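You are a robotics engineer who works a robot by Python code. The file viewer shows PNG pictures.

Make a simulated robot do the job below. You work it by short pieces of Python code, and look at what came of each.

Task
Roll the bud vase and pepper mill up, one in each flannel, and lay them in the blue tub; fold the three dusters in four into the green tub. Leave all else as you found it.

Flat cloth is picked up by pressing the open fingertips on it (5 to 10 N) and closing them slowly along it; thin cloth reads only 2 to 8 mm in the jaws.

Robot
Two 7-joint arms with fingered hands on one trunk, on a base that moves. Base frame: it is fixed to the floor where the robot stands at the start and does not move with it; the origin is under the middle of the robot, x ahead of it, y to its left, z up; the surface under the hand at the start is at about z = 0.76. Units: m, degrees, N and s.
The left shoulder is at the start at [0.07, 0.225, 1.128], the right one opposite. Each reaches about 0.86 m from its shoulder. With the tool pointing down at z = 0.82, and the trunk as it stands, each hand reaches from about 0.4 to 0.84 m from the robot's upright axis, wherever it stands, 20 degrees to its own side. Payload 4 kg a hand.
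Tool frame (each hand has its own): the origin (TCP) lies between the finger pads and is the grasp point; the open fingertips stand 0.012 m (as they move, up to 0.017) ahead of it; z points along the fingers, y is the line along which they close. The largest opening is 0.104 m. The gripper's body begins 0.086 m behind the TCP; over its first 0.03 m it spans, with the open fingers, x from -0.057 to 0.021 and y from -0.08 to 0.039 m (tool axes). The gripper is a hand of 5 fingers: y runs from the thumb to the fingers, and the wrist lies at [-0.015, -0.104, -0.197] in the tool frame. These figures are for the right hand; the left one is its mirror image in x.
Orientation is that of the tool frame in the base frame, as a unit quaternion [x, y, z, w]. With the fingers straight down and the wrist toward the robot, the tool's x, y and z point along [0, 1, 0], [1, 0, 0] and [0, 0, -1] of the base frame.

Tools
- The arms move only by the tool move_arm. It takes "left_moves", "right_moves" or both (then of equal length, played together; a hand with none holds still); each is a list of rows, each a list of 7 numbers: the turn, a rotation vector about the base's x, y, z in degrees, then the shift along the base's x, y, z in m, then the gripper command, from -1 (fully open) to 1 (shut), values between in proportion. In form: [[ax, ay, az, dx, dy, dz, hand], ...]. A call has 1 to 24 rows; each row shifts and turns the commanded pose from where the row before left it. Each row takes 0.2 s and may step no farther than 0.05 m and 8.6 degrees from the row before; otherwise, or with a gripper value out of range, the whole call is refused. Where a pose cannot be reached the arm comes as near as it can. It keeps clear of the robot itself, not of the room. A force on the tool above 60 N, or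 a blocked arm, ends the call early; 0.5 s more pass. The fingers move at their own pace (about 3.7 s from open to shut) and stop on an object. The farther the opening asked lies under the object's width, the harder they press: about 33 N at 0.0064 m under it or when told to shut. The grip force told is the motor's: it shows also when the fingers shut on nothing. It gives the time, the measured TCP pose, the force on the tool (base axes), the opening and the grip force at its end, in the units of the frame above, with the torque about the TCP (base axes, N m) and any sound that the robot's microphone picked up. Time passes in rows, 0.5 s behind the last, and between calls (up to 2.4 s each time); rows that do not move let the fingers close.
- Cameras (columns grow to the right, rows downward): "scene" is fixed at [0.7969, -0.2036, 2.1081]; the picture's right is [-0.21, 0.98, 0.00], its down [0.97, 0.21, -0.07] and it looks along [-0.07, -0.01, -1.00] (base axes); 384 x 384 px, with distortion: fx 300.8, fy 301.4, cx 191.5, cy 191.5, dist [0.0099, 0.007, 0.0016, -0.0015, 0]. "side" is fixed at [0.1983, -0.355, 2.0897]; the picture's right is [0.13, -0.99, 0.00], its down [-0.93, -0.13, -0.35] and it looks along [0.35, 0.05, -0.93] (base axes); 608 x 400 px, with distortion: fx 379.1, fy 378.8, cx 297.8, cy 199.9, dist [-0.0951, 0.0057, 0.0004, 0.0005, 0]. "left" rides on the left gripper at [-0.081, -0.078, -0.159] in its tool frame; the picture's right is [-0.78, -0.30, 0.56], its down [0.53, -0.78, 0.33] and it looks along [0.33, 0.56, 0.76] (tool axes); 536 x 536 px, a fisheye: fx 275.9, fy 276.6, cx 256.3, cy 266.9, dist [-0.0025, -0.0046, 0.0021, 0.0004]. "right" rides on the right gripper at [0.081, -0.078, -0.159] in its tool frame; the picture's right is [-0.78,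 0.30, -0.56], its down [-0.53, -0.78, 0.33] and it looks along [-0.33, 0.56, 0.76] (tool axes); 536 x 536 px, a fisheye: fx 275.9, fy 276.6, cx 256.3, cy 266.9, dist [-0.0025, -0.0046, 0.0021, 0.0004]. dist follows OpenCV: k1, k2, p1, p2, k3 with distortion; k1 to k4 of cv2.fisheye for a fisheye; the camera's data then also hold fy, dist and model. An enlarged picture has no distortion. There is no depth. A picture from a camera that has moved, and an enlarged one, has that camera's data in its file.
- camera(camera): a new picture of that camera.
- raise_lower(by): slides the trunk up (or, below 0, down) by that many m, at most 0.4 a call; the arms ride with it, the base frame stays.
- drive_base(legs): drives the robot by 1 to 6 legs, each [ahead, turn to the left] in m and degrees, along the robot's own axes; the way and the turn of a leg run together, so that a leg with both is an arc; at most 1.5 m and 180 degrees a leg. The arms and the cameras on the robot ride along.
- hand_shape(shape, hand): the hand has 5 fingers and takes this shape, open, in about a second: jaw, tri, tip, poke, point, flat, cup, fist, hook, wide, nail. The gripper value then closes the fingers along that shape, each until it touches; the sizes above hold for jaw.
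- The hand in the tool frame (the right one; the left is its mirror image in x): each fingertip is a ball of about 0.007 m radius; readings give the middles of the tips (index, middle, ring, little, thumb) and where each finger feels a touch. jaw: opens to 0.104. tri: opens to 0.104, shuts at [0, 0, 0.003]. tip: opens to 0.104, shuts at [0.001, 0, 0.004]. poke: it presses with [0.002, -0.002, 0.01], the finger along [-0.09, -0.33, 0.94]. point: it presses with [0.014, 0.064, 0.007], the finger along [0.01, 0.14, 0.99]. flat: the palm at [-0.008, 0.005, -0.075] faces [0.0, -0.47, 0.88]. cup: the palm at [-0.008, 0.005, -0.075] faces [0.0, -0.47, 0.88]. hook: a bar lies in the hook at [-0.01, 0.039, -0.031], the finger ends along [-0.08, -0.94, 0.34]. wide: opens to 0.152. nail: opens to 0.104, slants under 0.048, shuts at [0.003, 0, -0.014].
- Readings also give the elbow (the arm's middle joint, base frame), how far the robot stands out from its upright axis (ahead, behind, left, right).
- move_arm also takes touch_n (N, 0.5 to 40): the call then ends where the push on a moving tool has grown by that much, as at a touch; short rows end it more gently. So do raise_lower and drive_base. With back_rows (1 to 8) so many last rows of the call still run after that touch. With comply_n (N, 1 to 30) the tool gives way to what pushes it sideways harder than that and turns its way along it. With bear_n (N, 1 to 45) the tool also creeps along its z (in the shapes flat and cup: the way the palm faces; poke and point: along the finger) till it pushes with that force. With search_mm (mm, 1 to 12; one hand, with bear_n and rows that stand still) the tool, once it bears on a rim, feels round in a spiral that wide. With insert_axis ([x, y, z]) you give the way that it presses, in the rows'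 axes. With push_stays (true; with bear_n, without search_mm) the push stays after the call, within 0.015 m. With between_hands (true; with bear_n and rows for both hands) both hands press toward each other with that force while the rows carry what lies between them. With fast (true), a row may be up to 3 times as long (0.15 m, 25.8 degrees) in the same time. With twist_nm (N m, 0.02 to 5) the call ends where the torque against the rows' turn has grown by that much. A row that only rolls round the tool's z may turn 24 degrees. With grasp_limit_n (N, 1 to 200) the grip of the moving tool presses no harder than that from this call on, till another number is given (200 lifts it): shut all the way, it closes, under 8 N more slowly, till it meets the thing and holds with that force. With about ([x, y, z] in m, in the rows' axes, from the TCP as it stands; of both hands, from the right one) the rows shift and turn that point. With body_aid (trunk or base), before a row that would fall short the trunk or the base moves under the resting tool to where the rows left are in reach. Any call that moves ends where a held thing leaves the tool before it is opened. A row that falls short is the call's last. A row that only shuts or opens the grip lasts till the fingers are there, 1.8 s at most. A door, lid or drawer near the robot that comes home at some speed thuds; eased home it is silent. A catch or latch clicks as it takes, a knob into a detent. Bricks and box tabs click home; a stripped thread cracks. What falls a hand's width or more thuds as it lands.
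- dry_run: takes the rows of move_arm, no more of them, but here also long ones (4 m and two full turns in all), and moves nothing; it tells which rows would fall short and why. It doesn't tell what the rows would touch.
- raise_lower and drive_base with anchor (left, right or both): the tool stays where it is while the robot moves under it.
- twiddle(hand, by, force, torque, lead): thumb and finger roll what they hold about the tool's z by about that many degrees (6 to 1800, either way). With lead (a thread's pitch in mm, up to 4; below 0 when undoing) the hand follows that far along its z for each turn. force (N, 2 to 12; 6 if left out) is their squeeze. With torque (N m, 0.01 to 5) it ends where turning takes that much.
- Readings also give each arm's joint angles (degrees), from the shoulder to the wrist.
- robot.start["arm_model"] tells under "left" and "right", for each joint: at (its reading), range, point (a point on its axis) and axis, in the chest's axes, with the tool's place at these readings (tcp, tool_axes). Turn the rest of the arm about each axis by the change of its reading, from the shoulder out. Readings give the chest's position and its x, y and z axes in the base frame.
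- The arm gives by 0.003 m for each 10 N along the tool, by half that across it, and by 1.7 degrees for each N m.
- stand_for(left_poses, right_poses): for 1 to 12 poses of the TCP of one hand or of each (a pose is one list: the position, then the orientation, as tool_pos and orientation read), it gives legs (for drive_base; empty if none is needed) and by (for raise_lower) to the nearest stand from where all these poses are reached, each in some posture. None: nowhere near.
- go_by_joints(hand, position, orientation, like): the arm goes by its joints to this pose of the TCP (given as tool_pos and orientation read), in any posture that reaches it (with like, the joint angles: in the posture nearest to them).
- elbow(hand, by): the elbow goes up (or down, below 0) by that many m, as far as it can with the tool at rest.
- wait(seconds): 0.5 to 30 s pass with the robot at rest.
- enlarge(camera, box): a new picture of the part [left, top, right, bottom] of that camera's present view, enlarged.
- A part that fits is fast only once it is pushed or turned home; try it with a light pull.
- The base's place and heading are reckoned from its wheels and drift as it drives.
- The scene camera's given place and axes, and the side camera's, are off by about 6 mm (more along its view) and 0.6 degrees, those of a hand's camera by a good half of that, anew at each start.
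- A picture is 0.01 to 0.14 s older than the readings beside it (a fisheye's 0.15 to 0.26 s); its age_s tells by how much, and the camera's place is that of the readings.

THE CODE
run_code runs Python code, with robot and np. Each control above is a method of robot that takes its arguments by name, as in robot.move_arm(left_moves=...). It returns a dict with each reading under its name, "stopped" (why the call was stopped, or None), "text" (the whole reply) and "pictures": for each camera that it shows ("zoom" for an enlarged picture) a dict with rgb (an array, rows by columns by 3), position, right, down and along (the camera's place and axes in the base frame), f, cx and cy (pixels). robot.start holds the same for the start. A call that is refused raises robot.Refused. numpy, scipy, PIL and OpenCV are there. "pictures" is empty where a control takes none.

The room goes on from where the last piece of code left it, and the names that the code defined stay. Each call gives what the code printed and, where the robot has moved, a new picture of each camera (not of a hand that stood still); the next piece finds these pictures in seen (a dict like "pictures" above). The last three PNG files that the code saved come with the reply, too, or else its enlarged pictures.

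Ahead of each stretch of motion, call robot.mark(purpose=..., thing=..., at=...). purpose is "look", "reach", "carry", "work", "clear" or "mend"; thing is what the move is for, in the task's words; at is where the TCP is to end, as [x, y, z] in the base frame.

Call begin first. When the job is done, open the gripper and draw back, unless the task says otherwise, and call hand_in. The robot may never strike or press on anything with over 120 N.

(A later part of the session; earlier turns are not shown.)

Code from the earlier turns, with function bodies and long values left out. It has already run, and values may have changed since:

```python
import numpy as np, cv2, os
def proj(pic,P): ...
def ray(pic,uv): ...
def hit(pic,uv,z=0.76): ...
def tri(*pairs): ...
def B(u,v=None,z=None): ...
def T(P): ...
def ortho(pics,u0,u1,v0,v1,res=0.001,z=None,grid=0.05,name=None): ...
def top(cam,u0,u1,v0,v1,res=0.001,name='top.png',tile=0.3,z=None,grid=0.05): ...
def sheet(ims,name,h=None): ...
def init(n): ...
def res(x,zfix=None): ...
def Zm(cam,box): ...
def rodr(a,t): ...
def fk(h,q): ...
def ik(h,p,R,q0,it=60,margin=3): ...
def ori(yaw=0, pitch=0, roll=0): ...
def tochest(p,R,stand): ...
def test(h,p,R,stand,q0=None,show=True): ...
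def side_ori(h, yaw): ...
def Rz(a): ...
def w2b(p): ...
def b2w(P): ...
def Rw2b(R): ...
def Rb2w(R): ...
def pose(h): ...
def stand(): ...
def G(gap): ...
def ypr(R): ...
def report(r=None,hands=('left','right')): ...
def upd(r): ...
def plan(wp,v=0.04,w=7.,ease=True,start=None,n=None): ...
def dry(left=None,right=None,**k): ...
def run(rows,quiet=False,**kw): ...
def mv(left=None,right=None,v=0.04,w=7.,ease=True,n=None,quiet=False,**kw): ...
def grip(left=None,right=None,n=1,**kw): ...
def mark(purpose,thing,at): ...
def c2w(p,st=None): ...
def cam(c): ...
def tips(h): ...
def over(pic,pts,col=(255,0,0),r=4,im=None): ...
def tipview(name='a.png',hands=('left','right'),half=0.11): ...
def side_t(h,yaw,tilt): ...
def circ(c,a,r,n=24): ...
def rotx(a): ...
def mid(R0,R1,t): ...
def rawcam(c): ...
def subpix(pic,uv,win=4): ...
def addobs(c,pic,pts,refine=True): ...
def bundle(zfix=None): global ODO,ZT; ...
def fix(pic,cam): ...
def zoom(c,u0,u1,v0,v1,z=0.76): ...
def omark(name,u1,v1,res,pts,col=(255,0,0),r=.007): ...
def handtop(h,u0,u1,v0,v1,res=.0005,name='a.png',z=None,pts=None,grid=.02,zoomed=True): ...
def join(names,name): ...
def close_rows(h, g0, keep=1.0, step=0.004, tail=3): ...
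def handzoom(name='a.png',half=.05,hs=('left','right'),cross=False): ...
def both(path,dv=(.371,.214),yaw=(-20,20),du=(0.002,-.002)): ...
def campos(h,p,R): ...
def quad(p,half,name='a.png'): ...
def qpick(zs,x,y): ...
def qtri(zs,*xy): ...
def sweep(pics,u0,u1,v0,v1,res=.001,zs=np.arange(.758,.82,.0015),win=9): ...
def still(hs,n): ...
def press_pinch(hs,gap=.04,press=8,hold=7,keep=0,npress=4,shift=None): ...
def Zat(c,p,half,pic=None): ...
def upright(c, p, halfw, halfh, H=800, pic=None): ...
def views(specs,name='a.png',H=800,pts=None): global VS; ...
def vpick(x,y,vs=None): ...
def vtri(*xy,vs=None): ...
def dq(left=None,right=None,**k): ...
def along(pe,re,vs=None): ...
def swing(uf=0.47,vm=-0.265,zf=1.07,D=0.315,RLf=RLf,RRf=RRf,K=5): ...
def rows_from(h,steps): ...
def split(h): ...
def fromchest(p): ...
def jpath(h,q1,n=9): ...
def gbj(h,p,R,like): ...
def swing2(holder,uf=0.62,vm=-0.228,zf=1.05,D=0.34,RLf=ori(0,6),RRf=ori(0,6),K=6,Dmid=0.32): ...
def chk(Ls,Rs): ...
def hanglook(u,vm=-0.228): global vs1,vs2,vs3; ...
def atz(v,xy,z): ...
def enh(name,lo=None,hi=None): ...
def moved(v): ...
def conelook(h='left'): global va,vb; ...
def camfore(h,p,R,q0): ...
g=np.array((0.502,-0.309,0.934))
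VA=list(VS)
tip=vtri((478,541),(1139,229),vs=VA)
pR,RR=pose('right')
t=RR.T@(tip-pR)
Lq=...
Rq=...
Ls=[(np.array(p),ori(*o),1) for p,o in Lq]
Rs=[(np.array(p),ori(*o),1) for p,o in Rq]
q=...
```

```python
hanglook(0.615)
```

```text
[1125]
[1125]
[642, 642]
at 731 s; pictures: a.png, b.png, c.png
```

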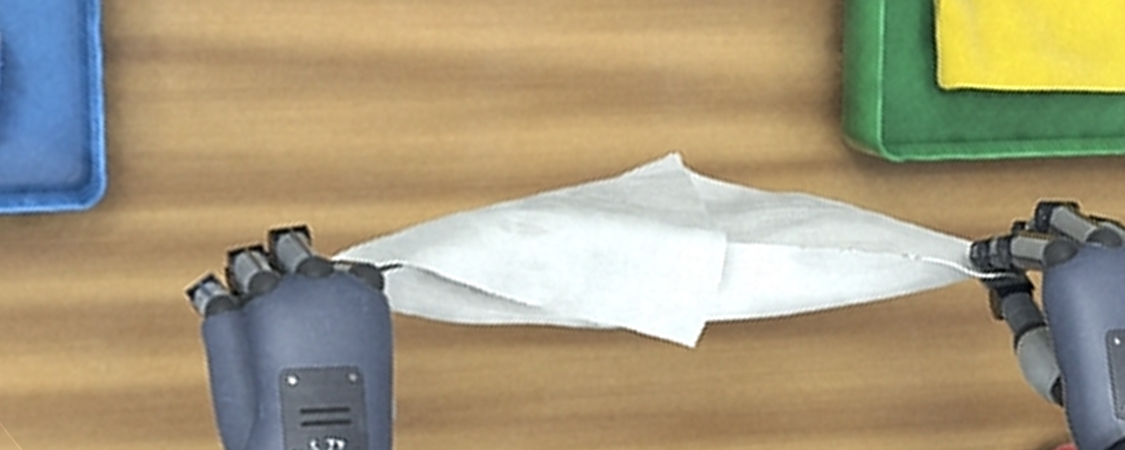

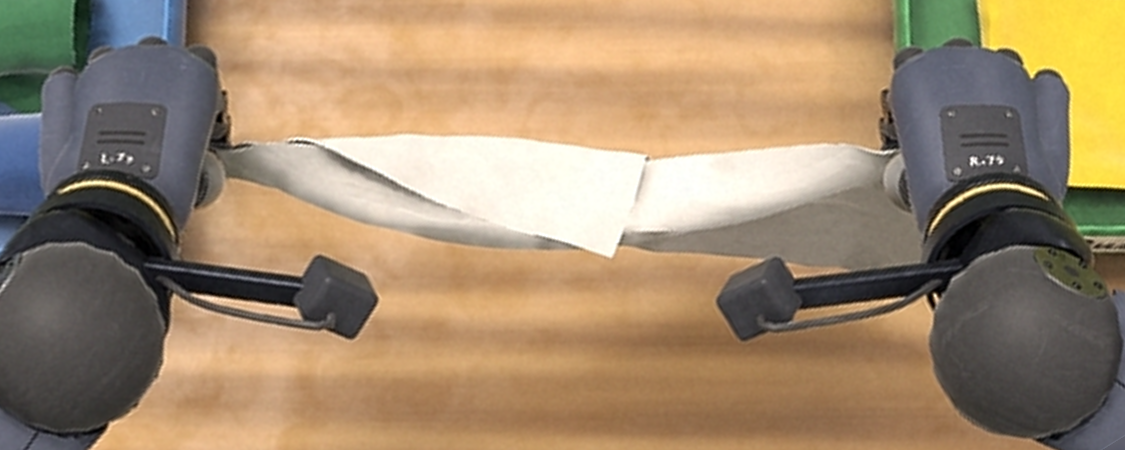

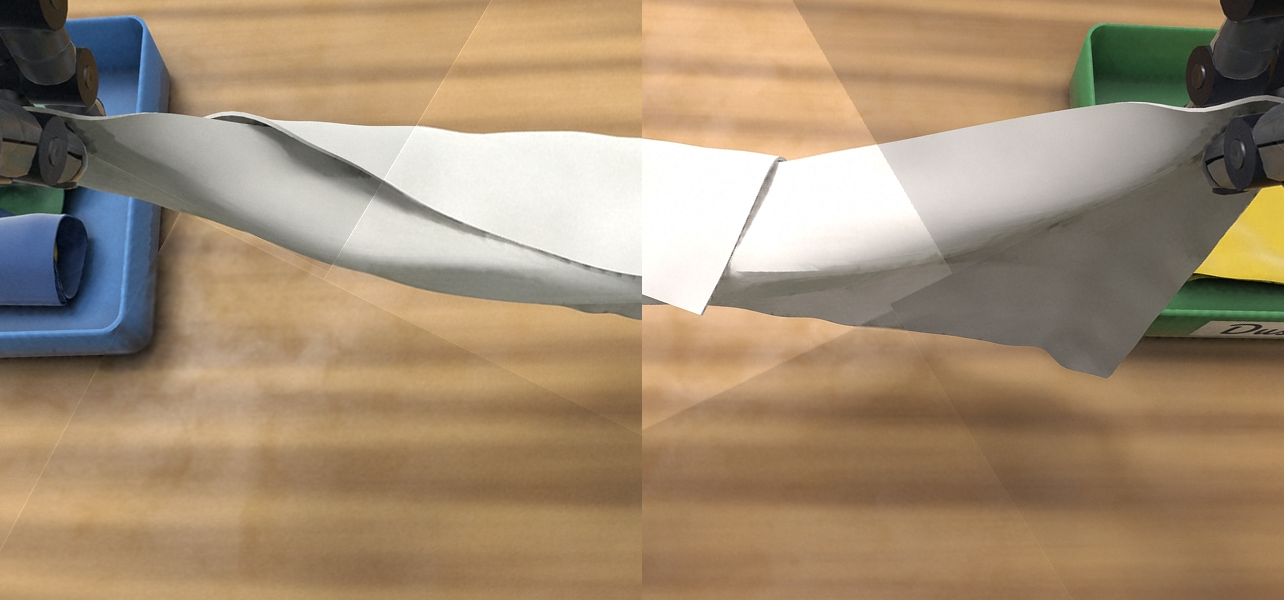

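```python
Lq=[((0.62,-0.065,1.04),(0,-2,-15)),((0.625,-0.095,1.03),(0,-10,-38))]
Rq=[((0.605,-0.385,1.15),(5,15,-15)),((0.595,-0.335,1.265),(12,25,-38))]
Ls=[(np.array(p),ori(*o),1) for p,o in Lq]; Rs=[(np.array(p),ori(*o),1) for p,o in Rq]
print([np.linalg.norm(a[0]-b[0]).round(3) for a,b in zip(Ls,Rs)])
chk(Ls,Rs)
print(camfore('right',Rs[1][0],Rs[1][1],np.array([75,33,-70,105,41,-87,66.])))
if dq(Ls,Rs):
    mark('mend','white duster',Rs[-1][0])
    r=mv(left=Ls,right=Rs,v=0.045,w=8)
```

```text
[np.float64(0.339), np.float64(0.337)]
[ 0.62 -0.06  1.04] [ 0.6  -0.38  1.15] twist -18 cam 0.19 edge in tools [-1.  -0.1 -0.1] [1.  0.  0.1] err 0.000 0.000 [106.  29. -94. 107.  51. -89.  72.]
[ 0.62 -0.1   1.03] [ 0.6  -0.34  1.26] twist -33 cam 0.20 edge in tools [-1.  -0.2 -0.1] [ 1.  -0.1  0.2] err 0.000 0.000 [ 128.   10. -106.   99.   56.  -96.   69.]
(0.106, array([ 127.,   10., -105.,   99.,   56.,  -97.,   68.]), 0.0)
8 rows: every row is in reach
left p [ 0.6241 -0.095   1.0303] ypr [  0.1 -10.  -38.1] F [-4.   2.5 -1. ] gap 0.0000 gf 12.0 q [ 52.  42. -36.  87.  75. -71.  40.] elb [0.27 0.14 1.09]
right p [ 0.5952 -0.3346  1.2646] ypr [ 12.2  24.7 -38.3] F [ 3.5  1.8 -2.3] gap 0.0000 gf 11.7 q [ 110.   12.  -87.   98.   38. -110.   56.] elb [ 0.39 -0.57  1.34]
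  > left joints allow a turn about the tool's z of: [100.0, -120.0]
  > right joints allow a turn about the tool's z of: [60.0, -140.0]
at 733 s; pictures: scene, right, left, side
```

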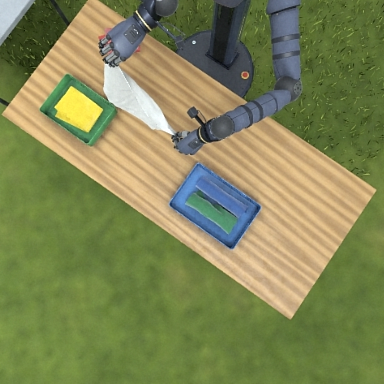

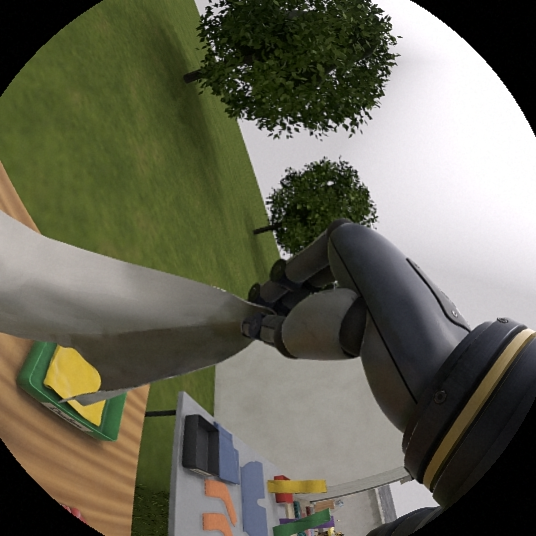

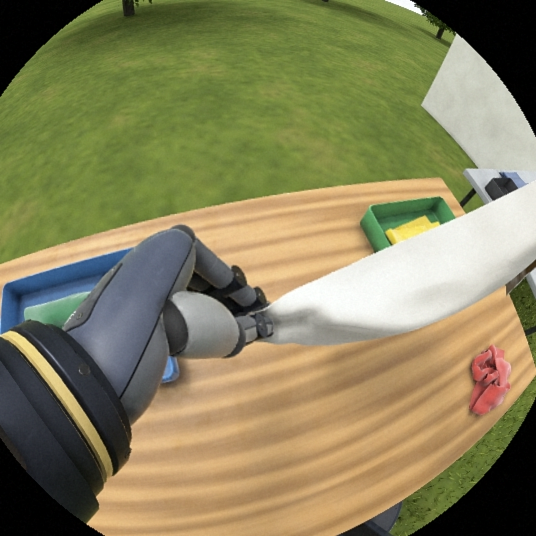

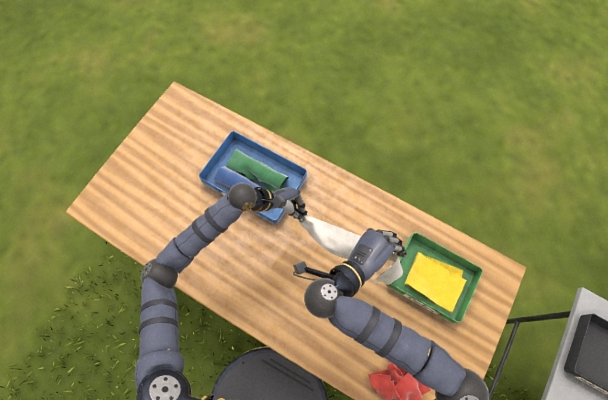

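```python
Lq=[((0.62,-0.065,1.045),(0,0,-15)),((0.615,-0.056,1.05),(0,6,0))]
Rq=[((0.605,-0.385,1.15),(5,12,-15)),((0.615,-0.400,1.05),(0,6,0))]
Ls=[(np.array(p),ori(*o),1) for p,o in Lq]; Rs=[(np.array(p),ori(*o),1) for p,o in Rq]
if dq(Ls,Rs):
    mark('work','white duster',Rs[-1][0])
    r=mv(left=Ls,right=Rs,v=0.03,w=6)
```

```text
8 rows: every row is in reach
left p [ 0.6153 -0.0566  1.0496] ypr [-0.2  6.1 -0.3] F [-1.6  0.5 -1.3] gap 0.0000 gf 11.6 q [ 60.  46. -48. 105.  44. -81.  42.] elb [0.28 0.15 1.12]
right p [ 0.6148 -0.4008  1.0498] ypr [-0.  6. -0.] F [ 0.5  1.6 -0.8] gap 0.0000 gf 12.4 q [ 84.  35. -81. 105.  46. -82.  71.] elb [ 0.37 -0.7   1.2 ]
  > left joints allow a turn about the tool's z of: [180.0, -150.0]
  > right joints allow a turn about the tool's z of: [130.0, -200.0]
at 738 s; pictures: scene, right, left, side
```

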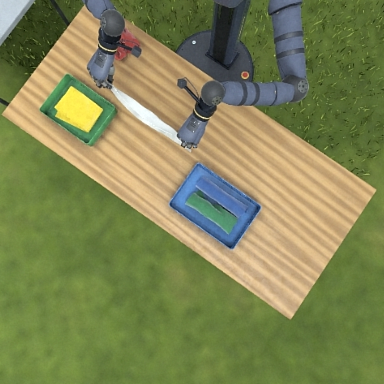

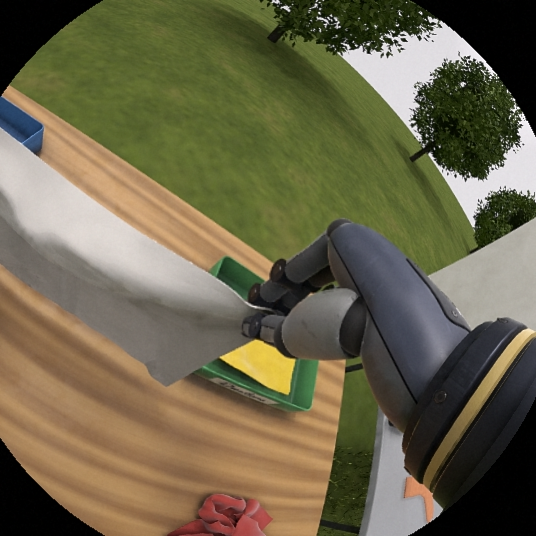

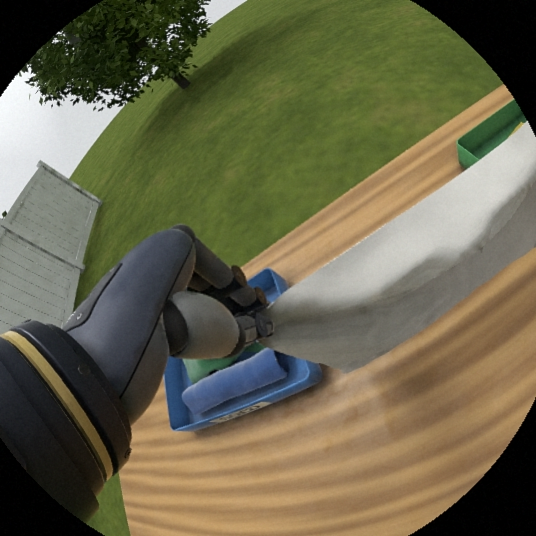

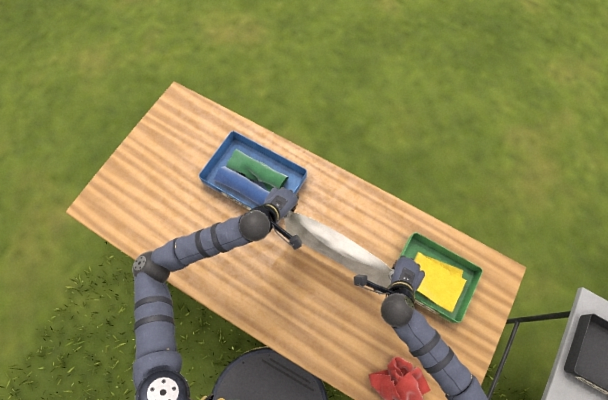

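```python
hanglook(0.615)
```

```text
[1125]
[1125]
[642, 642]
at 740 s; pictures: a.png, b.png, c.png
```

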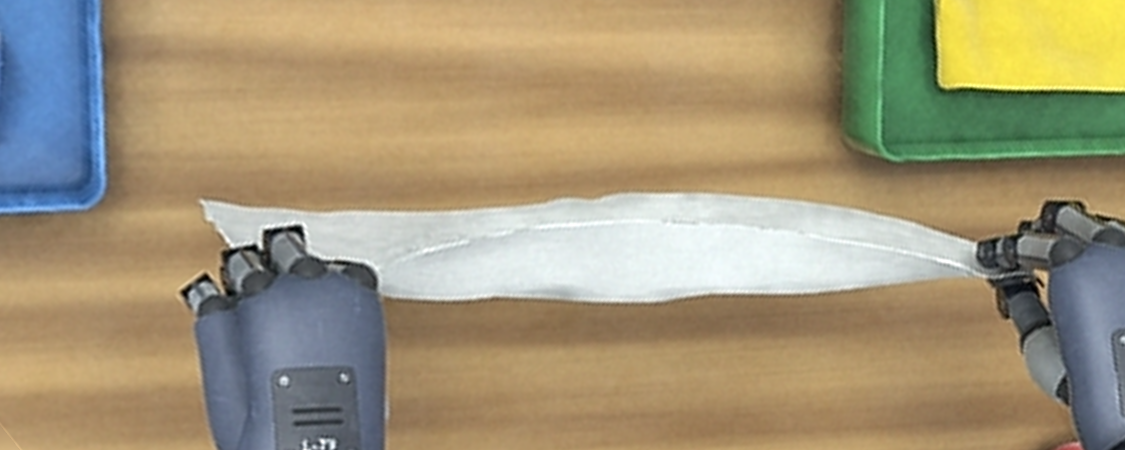

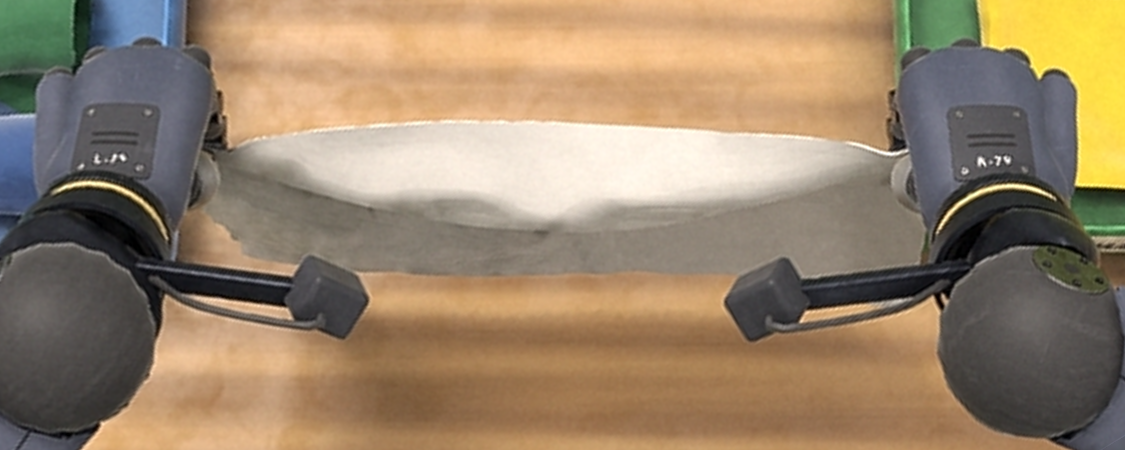

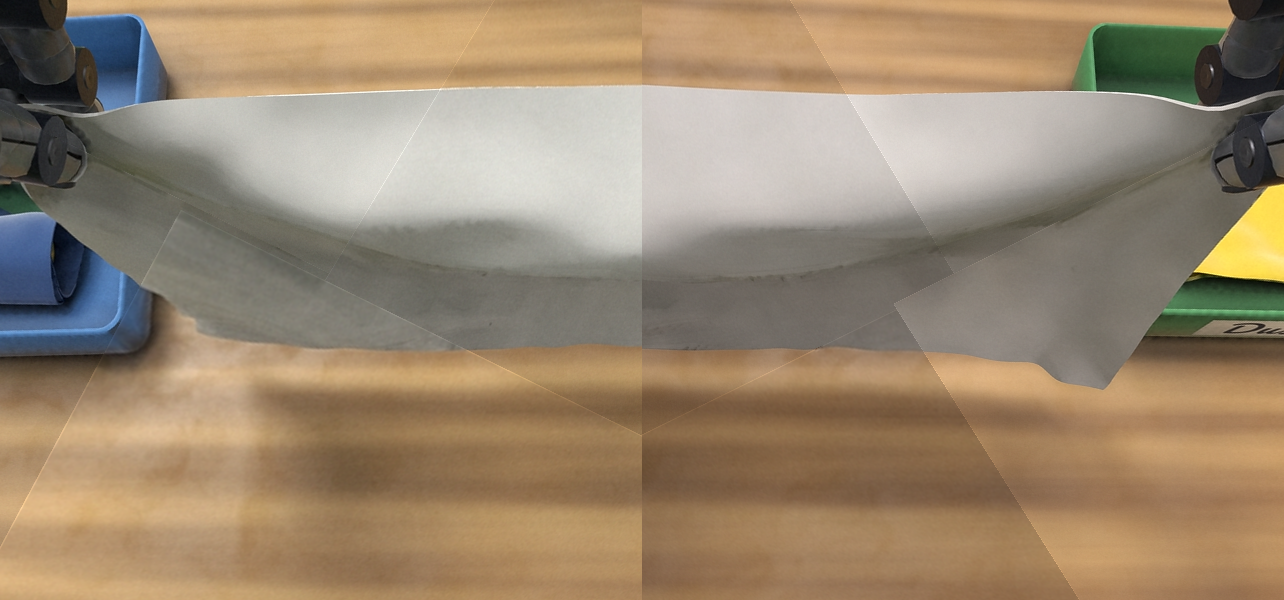

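```python
W=[(0.595,1.010,6),(0.545,0.982,10),(0.495,0.952,14),(0.45,0.912,16),(0.415,0.870,16)]
vL,vR=-0.055,-0.402
Ls=[(np.array((u,vL,z)),ori(0,p,0),1) for u,z,p in W]; Rs=[(np.array((u,vR,z)),ori(0,p,0),1) for u,z,p in W]
if dq(Ls,Rs):
    mark('work','white duster',Rs[-1][0])
    r=mv(left=Ls,right=Rs,v=0.017)
    top('scene',0.33,0.68,-0.50,0.03,name='a.png',res=0.0006); top('side',0.33,0.68,-0.50,0.03,name='b.png',res=0.0006)
```

```text
9 rows: every row is in reach
left p [ 0.4152 -0.0541  0.87  ] ypr [ 0.  15.6 -0.1] F [-1.5 -1.  -1. ] gap 0.0000 gf 12.2 q [ 14.  69. -56. 136.  -7. -61.  80.] elb [0.1  0.22 1.1 ]
right p [ 0.4148 -0.4014  0.8702] ypr [ 0.  15.8  0.1] F [ 0.5  1.8 -1.3] gap 0.0000 gf 11.9 q [  57.   39. -105.  134.   -5.  -96.  102.] elb [ 0.31 -0.72  1.08]
  > left joints allow a turn about the tool's z of: [40.0, -100.0]
  > right joints allow a turn about the tool's z of: [70.0, -90.0]
at 744 s; pictures: scene, right, left, side, a.png, b.png
```

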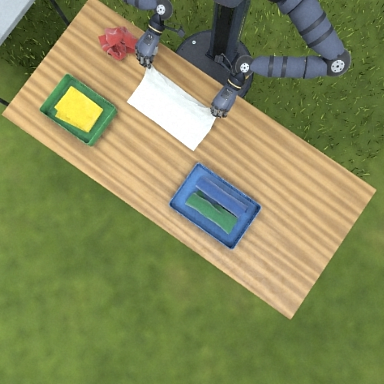

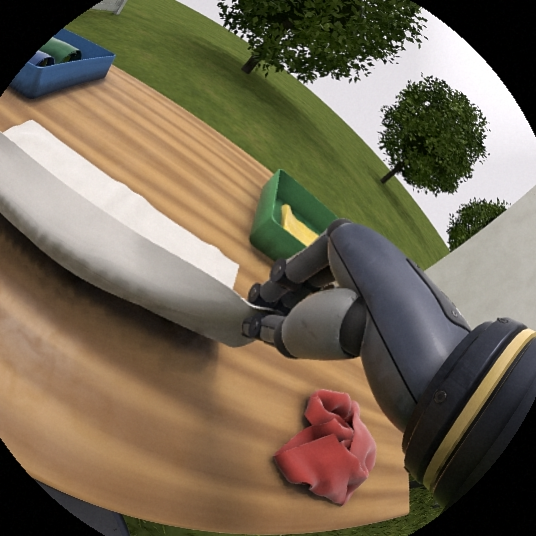

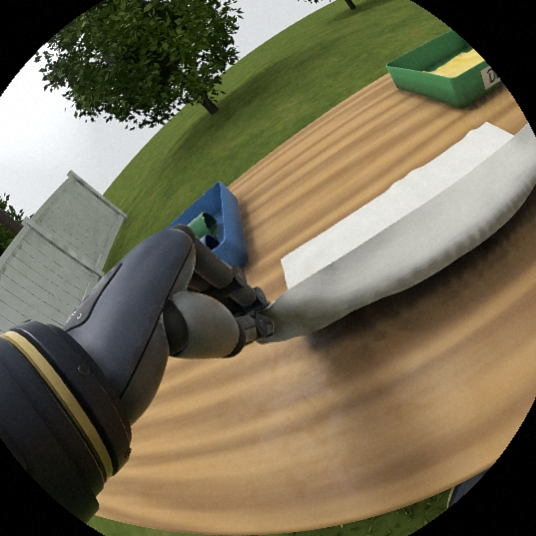

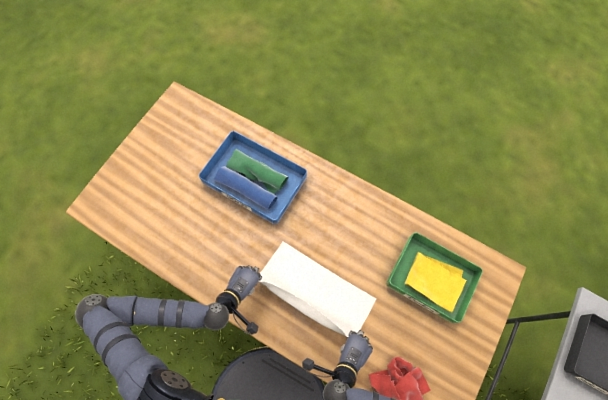

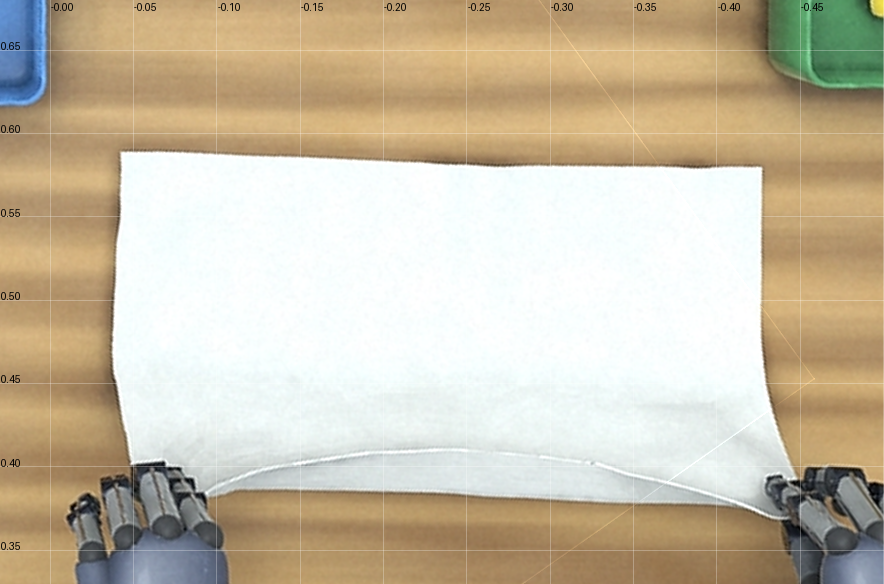

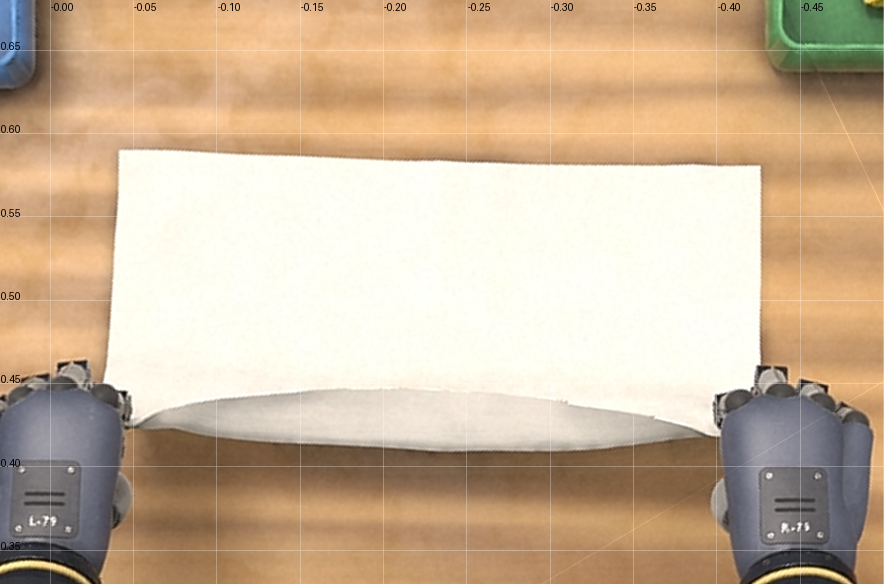

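```python
W=[(0.462,0.862,6),(0.510,0.839,-6),(0.544,0.810,-16),(0.551,0.786,-22)]
vL,vR=-0.059,-0.406
Ls=[(np.array((u+0.0032*(i+1),vL,z)),ori(0,p,0),1) for i,(u,z,p) in enumerate(W)]; Rs=[(np.array((u,vR,z)),ori(0,p,0),1) for u,z,p in W]
if dq(Ls,Rs):
    mark('work','white duster',Rs[-1][0])
    r=mv(left=Ls,right=Rs,v=0.017,w=5)
    top('scene',0.38,0.66,-0.50,0.03,name='a.png',res=0.0005); top('side',0.38,0.66,-0.50,0.03,name='b.png',res=0.0005)
```

```text
7 rows: every row is in reach
left p [ 0.5636 -0.06    0.7864] ypr [  0.1 -21.7   0.4] F [-1.4 -1.1 -0.5] gap 0.0000 gf 12.0 q [ 47.  36. -60.  79.  48. -72.  34.] elb [0.27 0.11 1.05]
right p [ 0.5516 -0.4058  0.7861] ypr [  0.  -22.   -0.1] F [ 0.6 -0.8 -0.5] gap 0.0000 gf 11.8 q [ 66.  28. -93.  82.  56. -66.  64.] elb [ 0.36 -0.66  1.1 ]
  > left joints allow a turn about the tool's z of: [80.0, -100.0]
  > right joints allow a turn about the tool's z of: [90.0, -100.0]
at 748 s; pictures: scene, right, left, side, a.png, b.png
```

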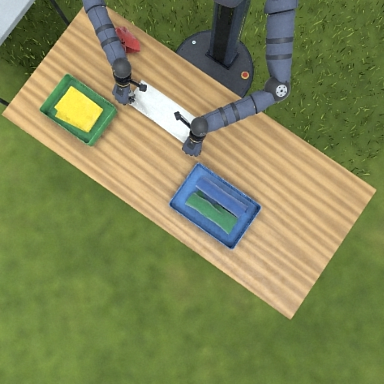

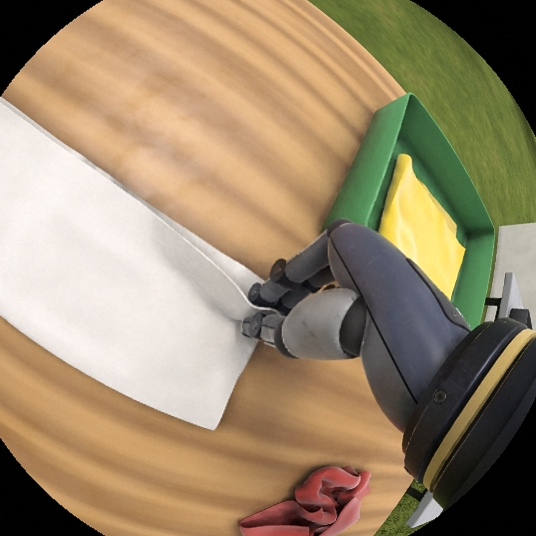

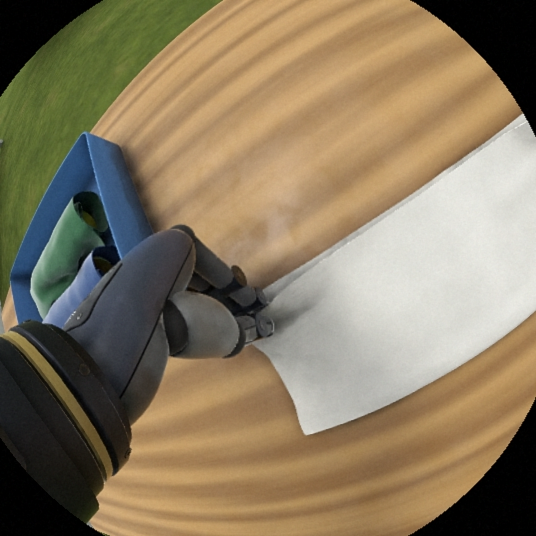

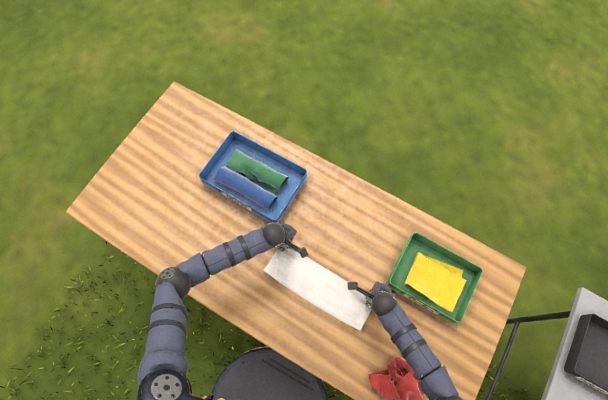

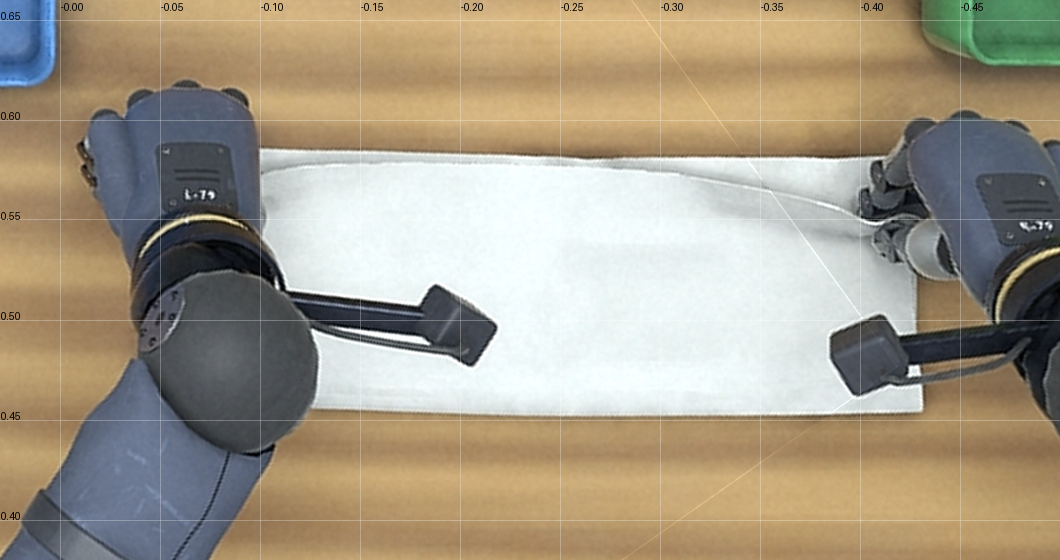

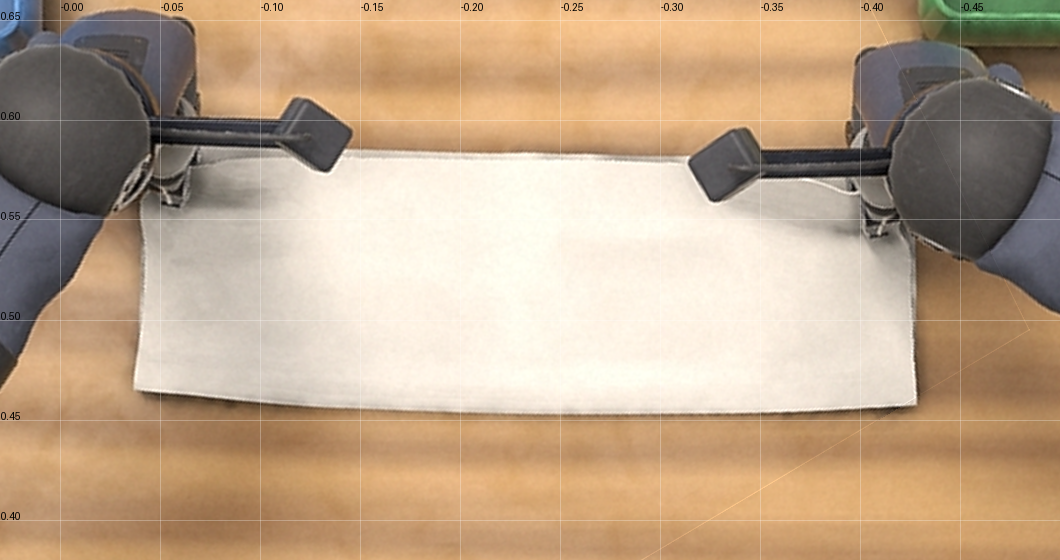

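```python
def release_fold(g2=0.085):
    pL,RL=pose('left'); pR,RR=pose('right')
    Ls=[(pL+[0.004,0,-0.002],ori(0,-20,0),G(0.015)),(pL+[0.010,0,0],ori(0,-16,0),G(0.028)),(pL+[0.018,0,0.006],ori(0,-10,0),G(0.035))]
    Rs=[(pR+[0.004,0,-0.002],ori(0,-20,0),G(0.015)),(pR+[0.010,0,0],ori(0,-16,0),G(0.028)),(pR+[0.018,0,0.006],ori(0,-10,0),G(0.035))]
    Ls2=[(pL+[0.020,0.002,0.045],ori(0,-4,0),G(0.04)),(np.array((0.53,0.02,0.92)),ori(-20,8,-10),G(0.04)),(np.array((0.47,0.08,0.96)),ori(-40,12,-25),G(0.04))]
    Rs2=[(pR+[0.020,0.002,0.045],ori(4,-4,0),G(0.04)),(np.array((0.55,-0.34,0.875)),ori(42,0,-10),G(0.065)),(np.array((0.522,-0.26,0.86)),ori(82,2,-20),G(g2))]
    if dq(Ls+Ls2,Rs+Rs2):
        r=mv(left=Ls,right=Rs,n=7,quiet=True)
        r=mv(left=Ls2,right=Rs2,v=0.03)
        top('scene',0.38,0.66,-0.50,0.03,name='a.png',res=0.0005); top('side',0.38,0.66,-0.50,0.03,name='b.png',res=0.0005)
mark('clear','white duster',(0.522,-0.26,0.86))
release_fold(0.088)
```

```text
16 rows: every row is in reach
left p [0.4697 0.0798 0.9604] ypr [-39.8  12.1 -25. ] F [-2.9  1.  -1. ] gap 0.0396 gf 0.2 q [ 31.  76. -40.  85. 133. -62. -50.] elb [0.12 0.24 1.16]
right p [ 0.5223 -0.2606  0.8595] ypr [ 81.9   2.1 -20. ] F [0.8 0.3 0. ] gap 0.0858 gf 0.0 q [  80.   24. -111.   99.   45.  -30.   15.] elb [ 0.39 -0.64  1.17]
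  > left joints allow a turn about the tool's z of: [70.0, -220.0]
  > right joints allow a turn about the tool's z of: [140.0, -10.0]
at 753 s; pictures: scene, right, left, side, a.png, b.png
```

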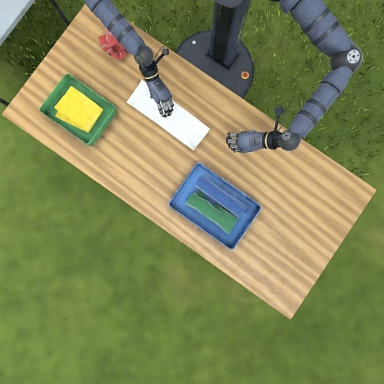

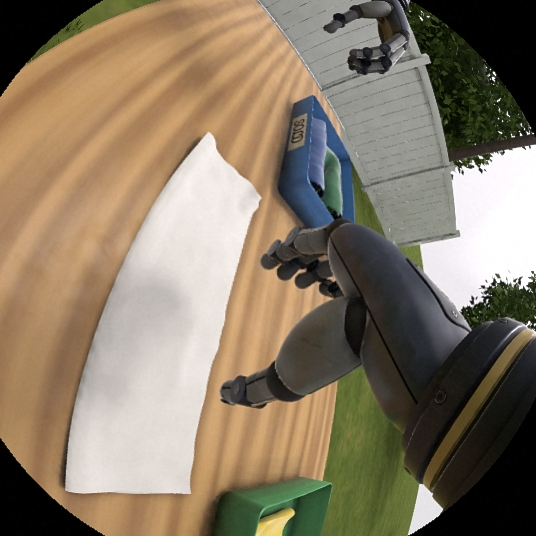

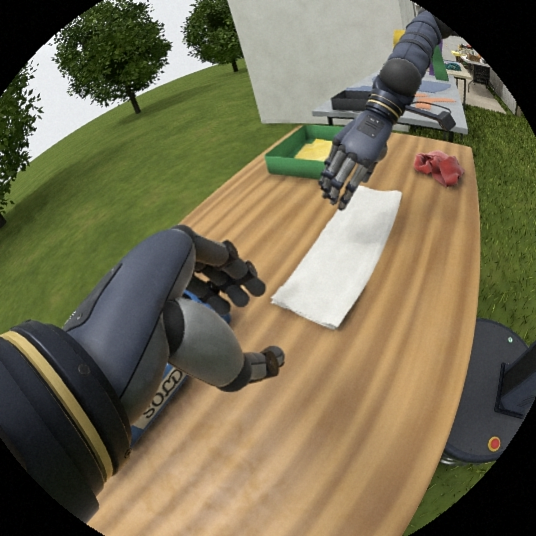

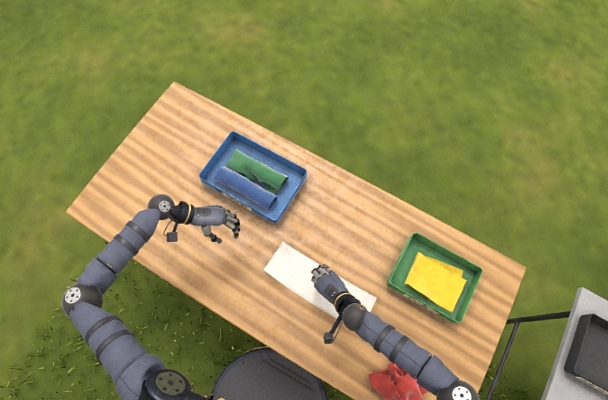

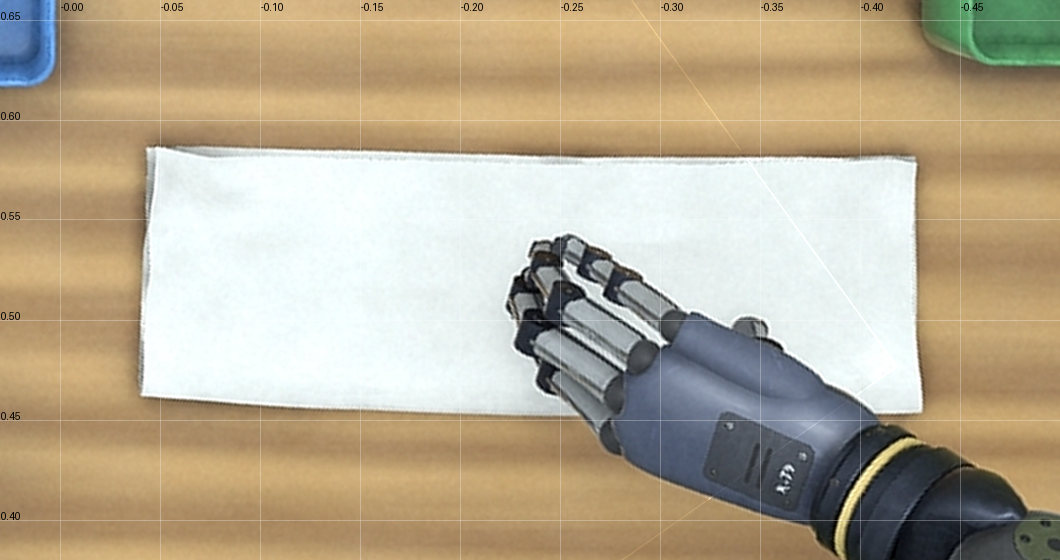

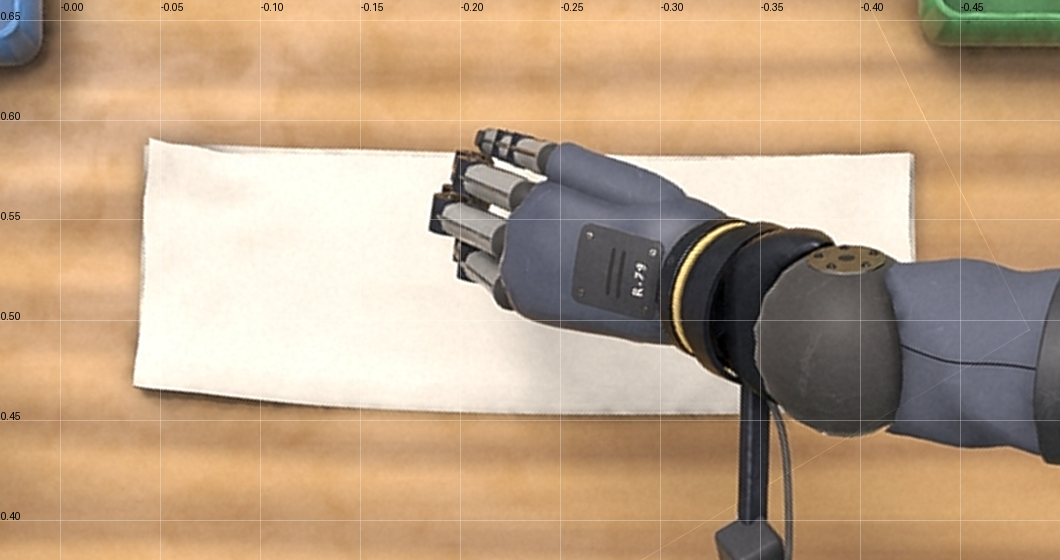

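```python
Rm=ori(86.2,1.4,-20)
pm=np.array((0.507,-0.236,0.779))
mark('reach','white duster',pm)
r=mv(right=[(pm+[0.002,-0.004,0.035],Rm,G(0.088)),(pm,Rm,G(0.088))],v=0.02,quiet=True)
r=run({'right':[[0,0,0,0,0,0,G(0.088)]]*6},bear_n=9)
split('right')
print(tips('right'))
```

```text
right p [ 0.5101 -0.234   0.7717] ypr [ 86.3   1.4 -20.3] F [-1.3  1.2  9.3] gap 0.0862 gf 0.1 q [  71.   17. -114.   86.   39.  -23.   13.] elb [ 0.39 -0.6   1.11]
  > right joints allow a turn about the tool's z of: [110.0, -10.0]
F [-1.3  1.2  9.3] torque tool [ 0.433  0.091 -0.403] touch [True, False, False, False, False] gap 0.0862
[[ 0.5091 -0.183   0.7671]
 [ 0.5249 -0.1838  0.773 ]
 [ 0.539  -0.1842  0.7833]
 [ 0.5473 -0.1889  0.8016]
 [ 0.5086 -0.2871  0.7689]]
at 757 s; pictures: scene, right, side
```

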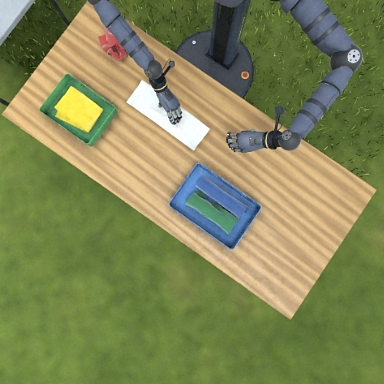

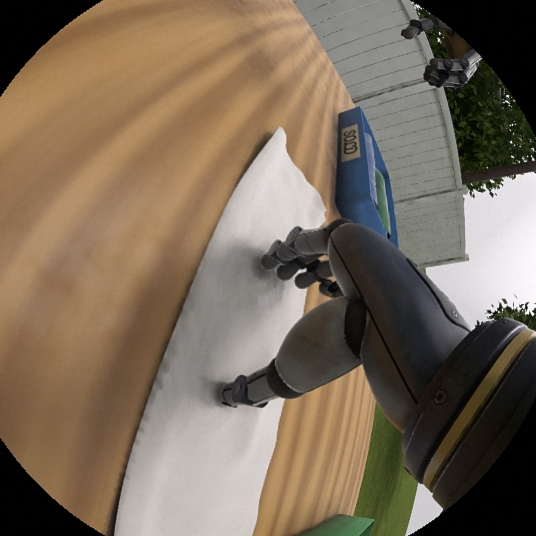

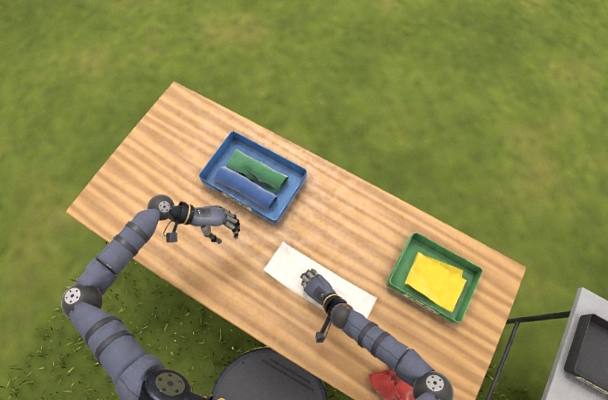

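```python
p,R=pose('right')
rot=plan({'right':[(p,ori(86.3,2.8,-20.3),G(0.088))]},n=1)['right'][0][:3]
rows=np.zeros((5,7)); rows[:,6]=G(0.088); rows[:2,:3]=rot/2
r=run({'right':rows},bear_n=9)
split('right'); print(tips('right')[[0,4]])
```

```text
right p [ 0.5108 -0.2358  0.7728] ypr [ 86.3   2.4 -20.3] F [-0.4 -0.2  8.9] gap 0.0847 gf 3.3 q [  70.   18. -113.   87.   38.  -22.   13.] elb [ 0.38 -0.61  1.11]
  > right_touch: [-, -, -, -, [-0.0011, -0.0509, 0.0121]]
  > right joints allow a turn about the tool's z of: [110.0, -20.0]
F [-0.4 -0.2  8.9] torque tool [ 0.416  0.092 -0.32 ] touch [False, False, False, False, True] gap 0.0847
[[ 0.5107 -0.1888  0.7682]
 [ 0.5132 -0.2798  0.7691]]
at 758 s; pictures: scene, side
```

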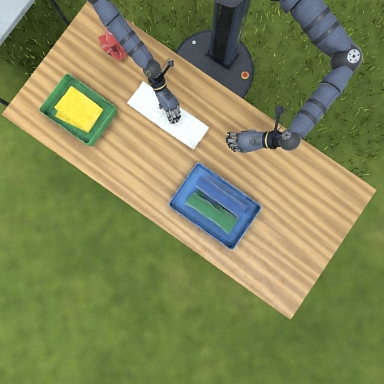

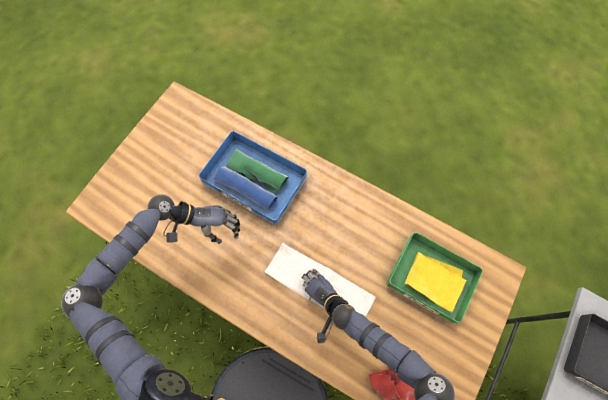

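```python
views([('right',pose('right')[0],0.08,0.08),('left',pose('right')[0],0.08,0.08)],'a.png',H=700)
top('side',0.40,0.64,-0.46,0.0,name='b.png',res=0.0005)
r=robot.wait(seconds=0.5); upd(r) if False else None
print(r['text'][:1500])
```

```text
[700, 699]
time_s: 758.6
left_tool_pos: [0.4562, -0.1081, 0.9607]
left_orientation: [0.949, 0.206, -0.185, 0.151]
left_force: [-3.5, 2.1, -0.4]
left_mean force: [-3.46, 2.1, -0.4]
left_ft_torque: [-0.24, -0.48, 0.77]
left_finger_gap: 0.0396
left_gripper_force: 0.1
left_shape: jaw
left_fingertips: [[-0.0056, 0.0276, 0.0041], [0.011, 0.0271, 0.0044], [0.0276, 0.0267, -0.0001], [0.0435, 0.03, -0.0118], [0.0006, -0.0282, 0.0028]]
left_joint angles: [30.8, 76.2, -39.5, 85.3, 133.0, -62.2, -50.0]
left_elbow: [0.195, 0.172, 1.158]
right_tool_pos: [0.372, -0.4141, 0.7723]
right_orientation: [0.23, 0.957, -0.02, 0.176]
right_force: [0.4, 1.5, 7.6]
right_mean force: [-0.13, 0.99, 8.24]
right_ft_torque: [-0.33, 0.26, 0.18]
right_finger_gap: 0.0821
right_gripper_force: 1.2
right_shape: jaw
right_fingertips: [[0.0048, 0.0478, 0.0045], [-0.011, 0.0464, 0.004], [-0.0285, 0.0442, -0.0003], [-0.0432, 0.0454, -0.0145], [-0.0033, -0.0455, 0.0031]]
right_touch: [-, -, -, -, [-0.0014, -0.0517, 0.0114]]
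right_joint angles: [70.0, 17.5, -112.9, 86.5, 37.8, -22.2, 13.0]
right_elbow: [0.111, -0.706, 1.112]
trunk travel left (down, up): [-0.724, 0.216]
robot x, y, heading: [-0.1209, -0.2866, -21.1]
stands out: [0.56, 0.27, 0.61, 0.38]
chest position: [-0.1227, -0.2861, 1.2286]
chest axes: [[0.9325, -0.3613, 0.0008], [0.3613, 0.9325, -0.0003], [-0.0006, 0.0006, 1.0]]
at 759 s; pictures: scene, side, a.png, b.png
```

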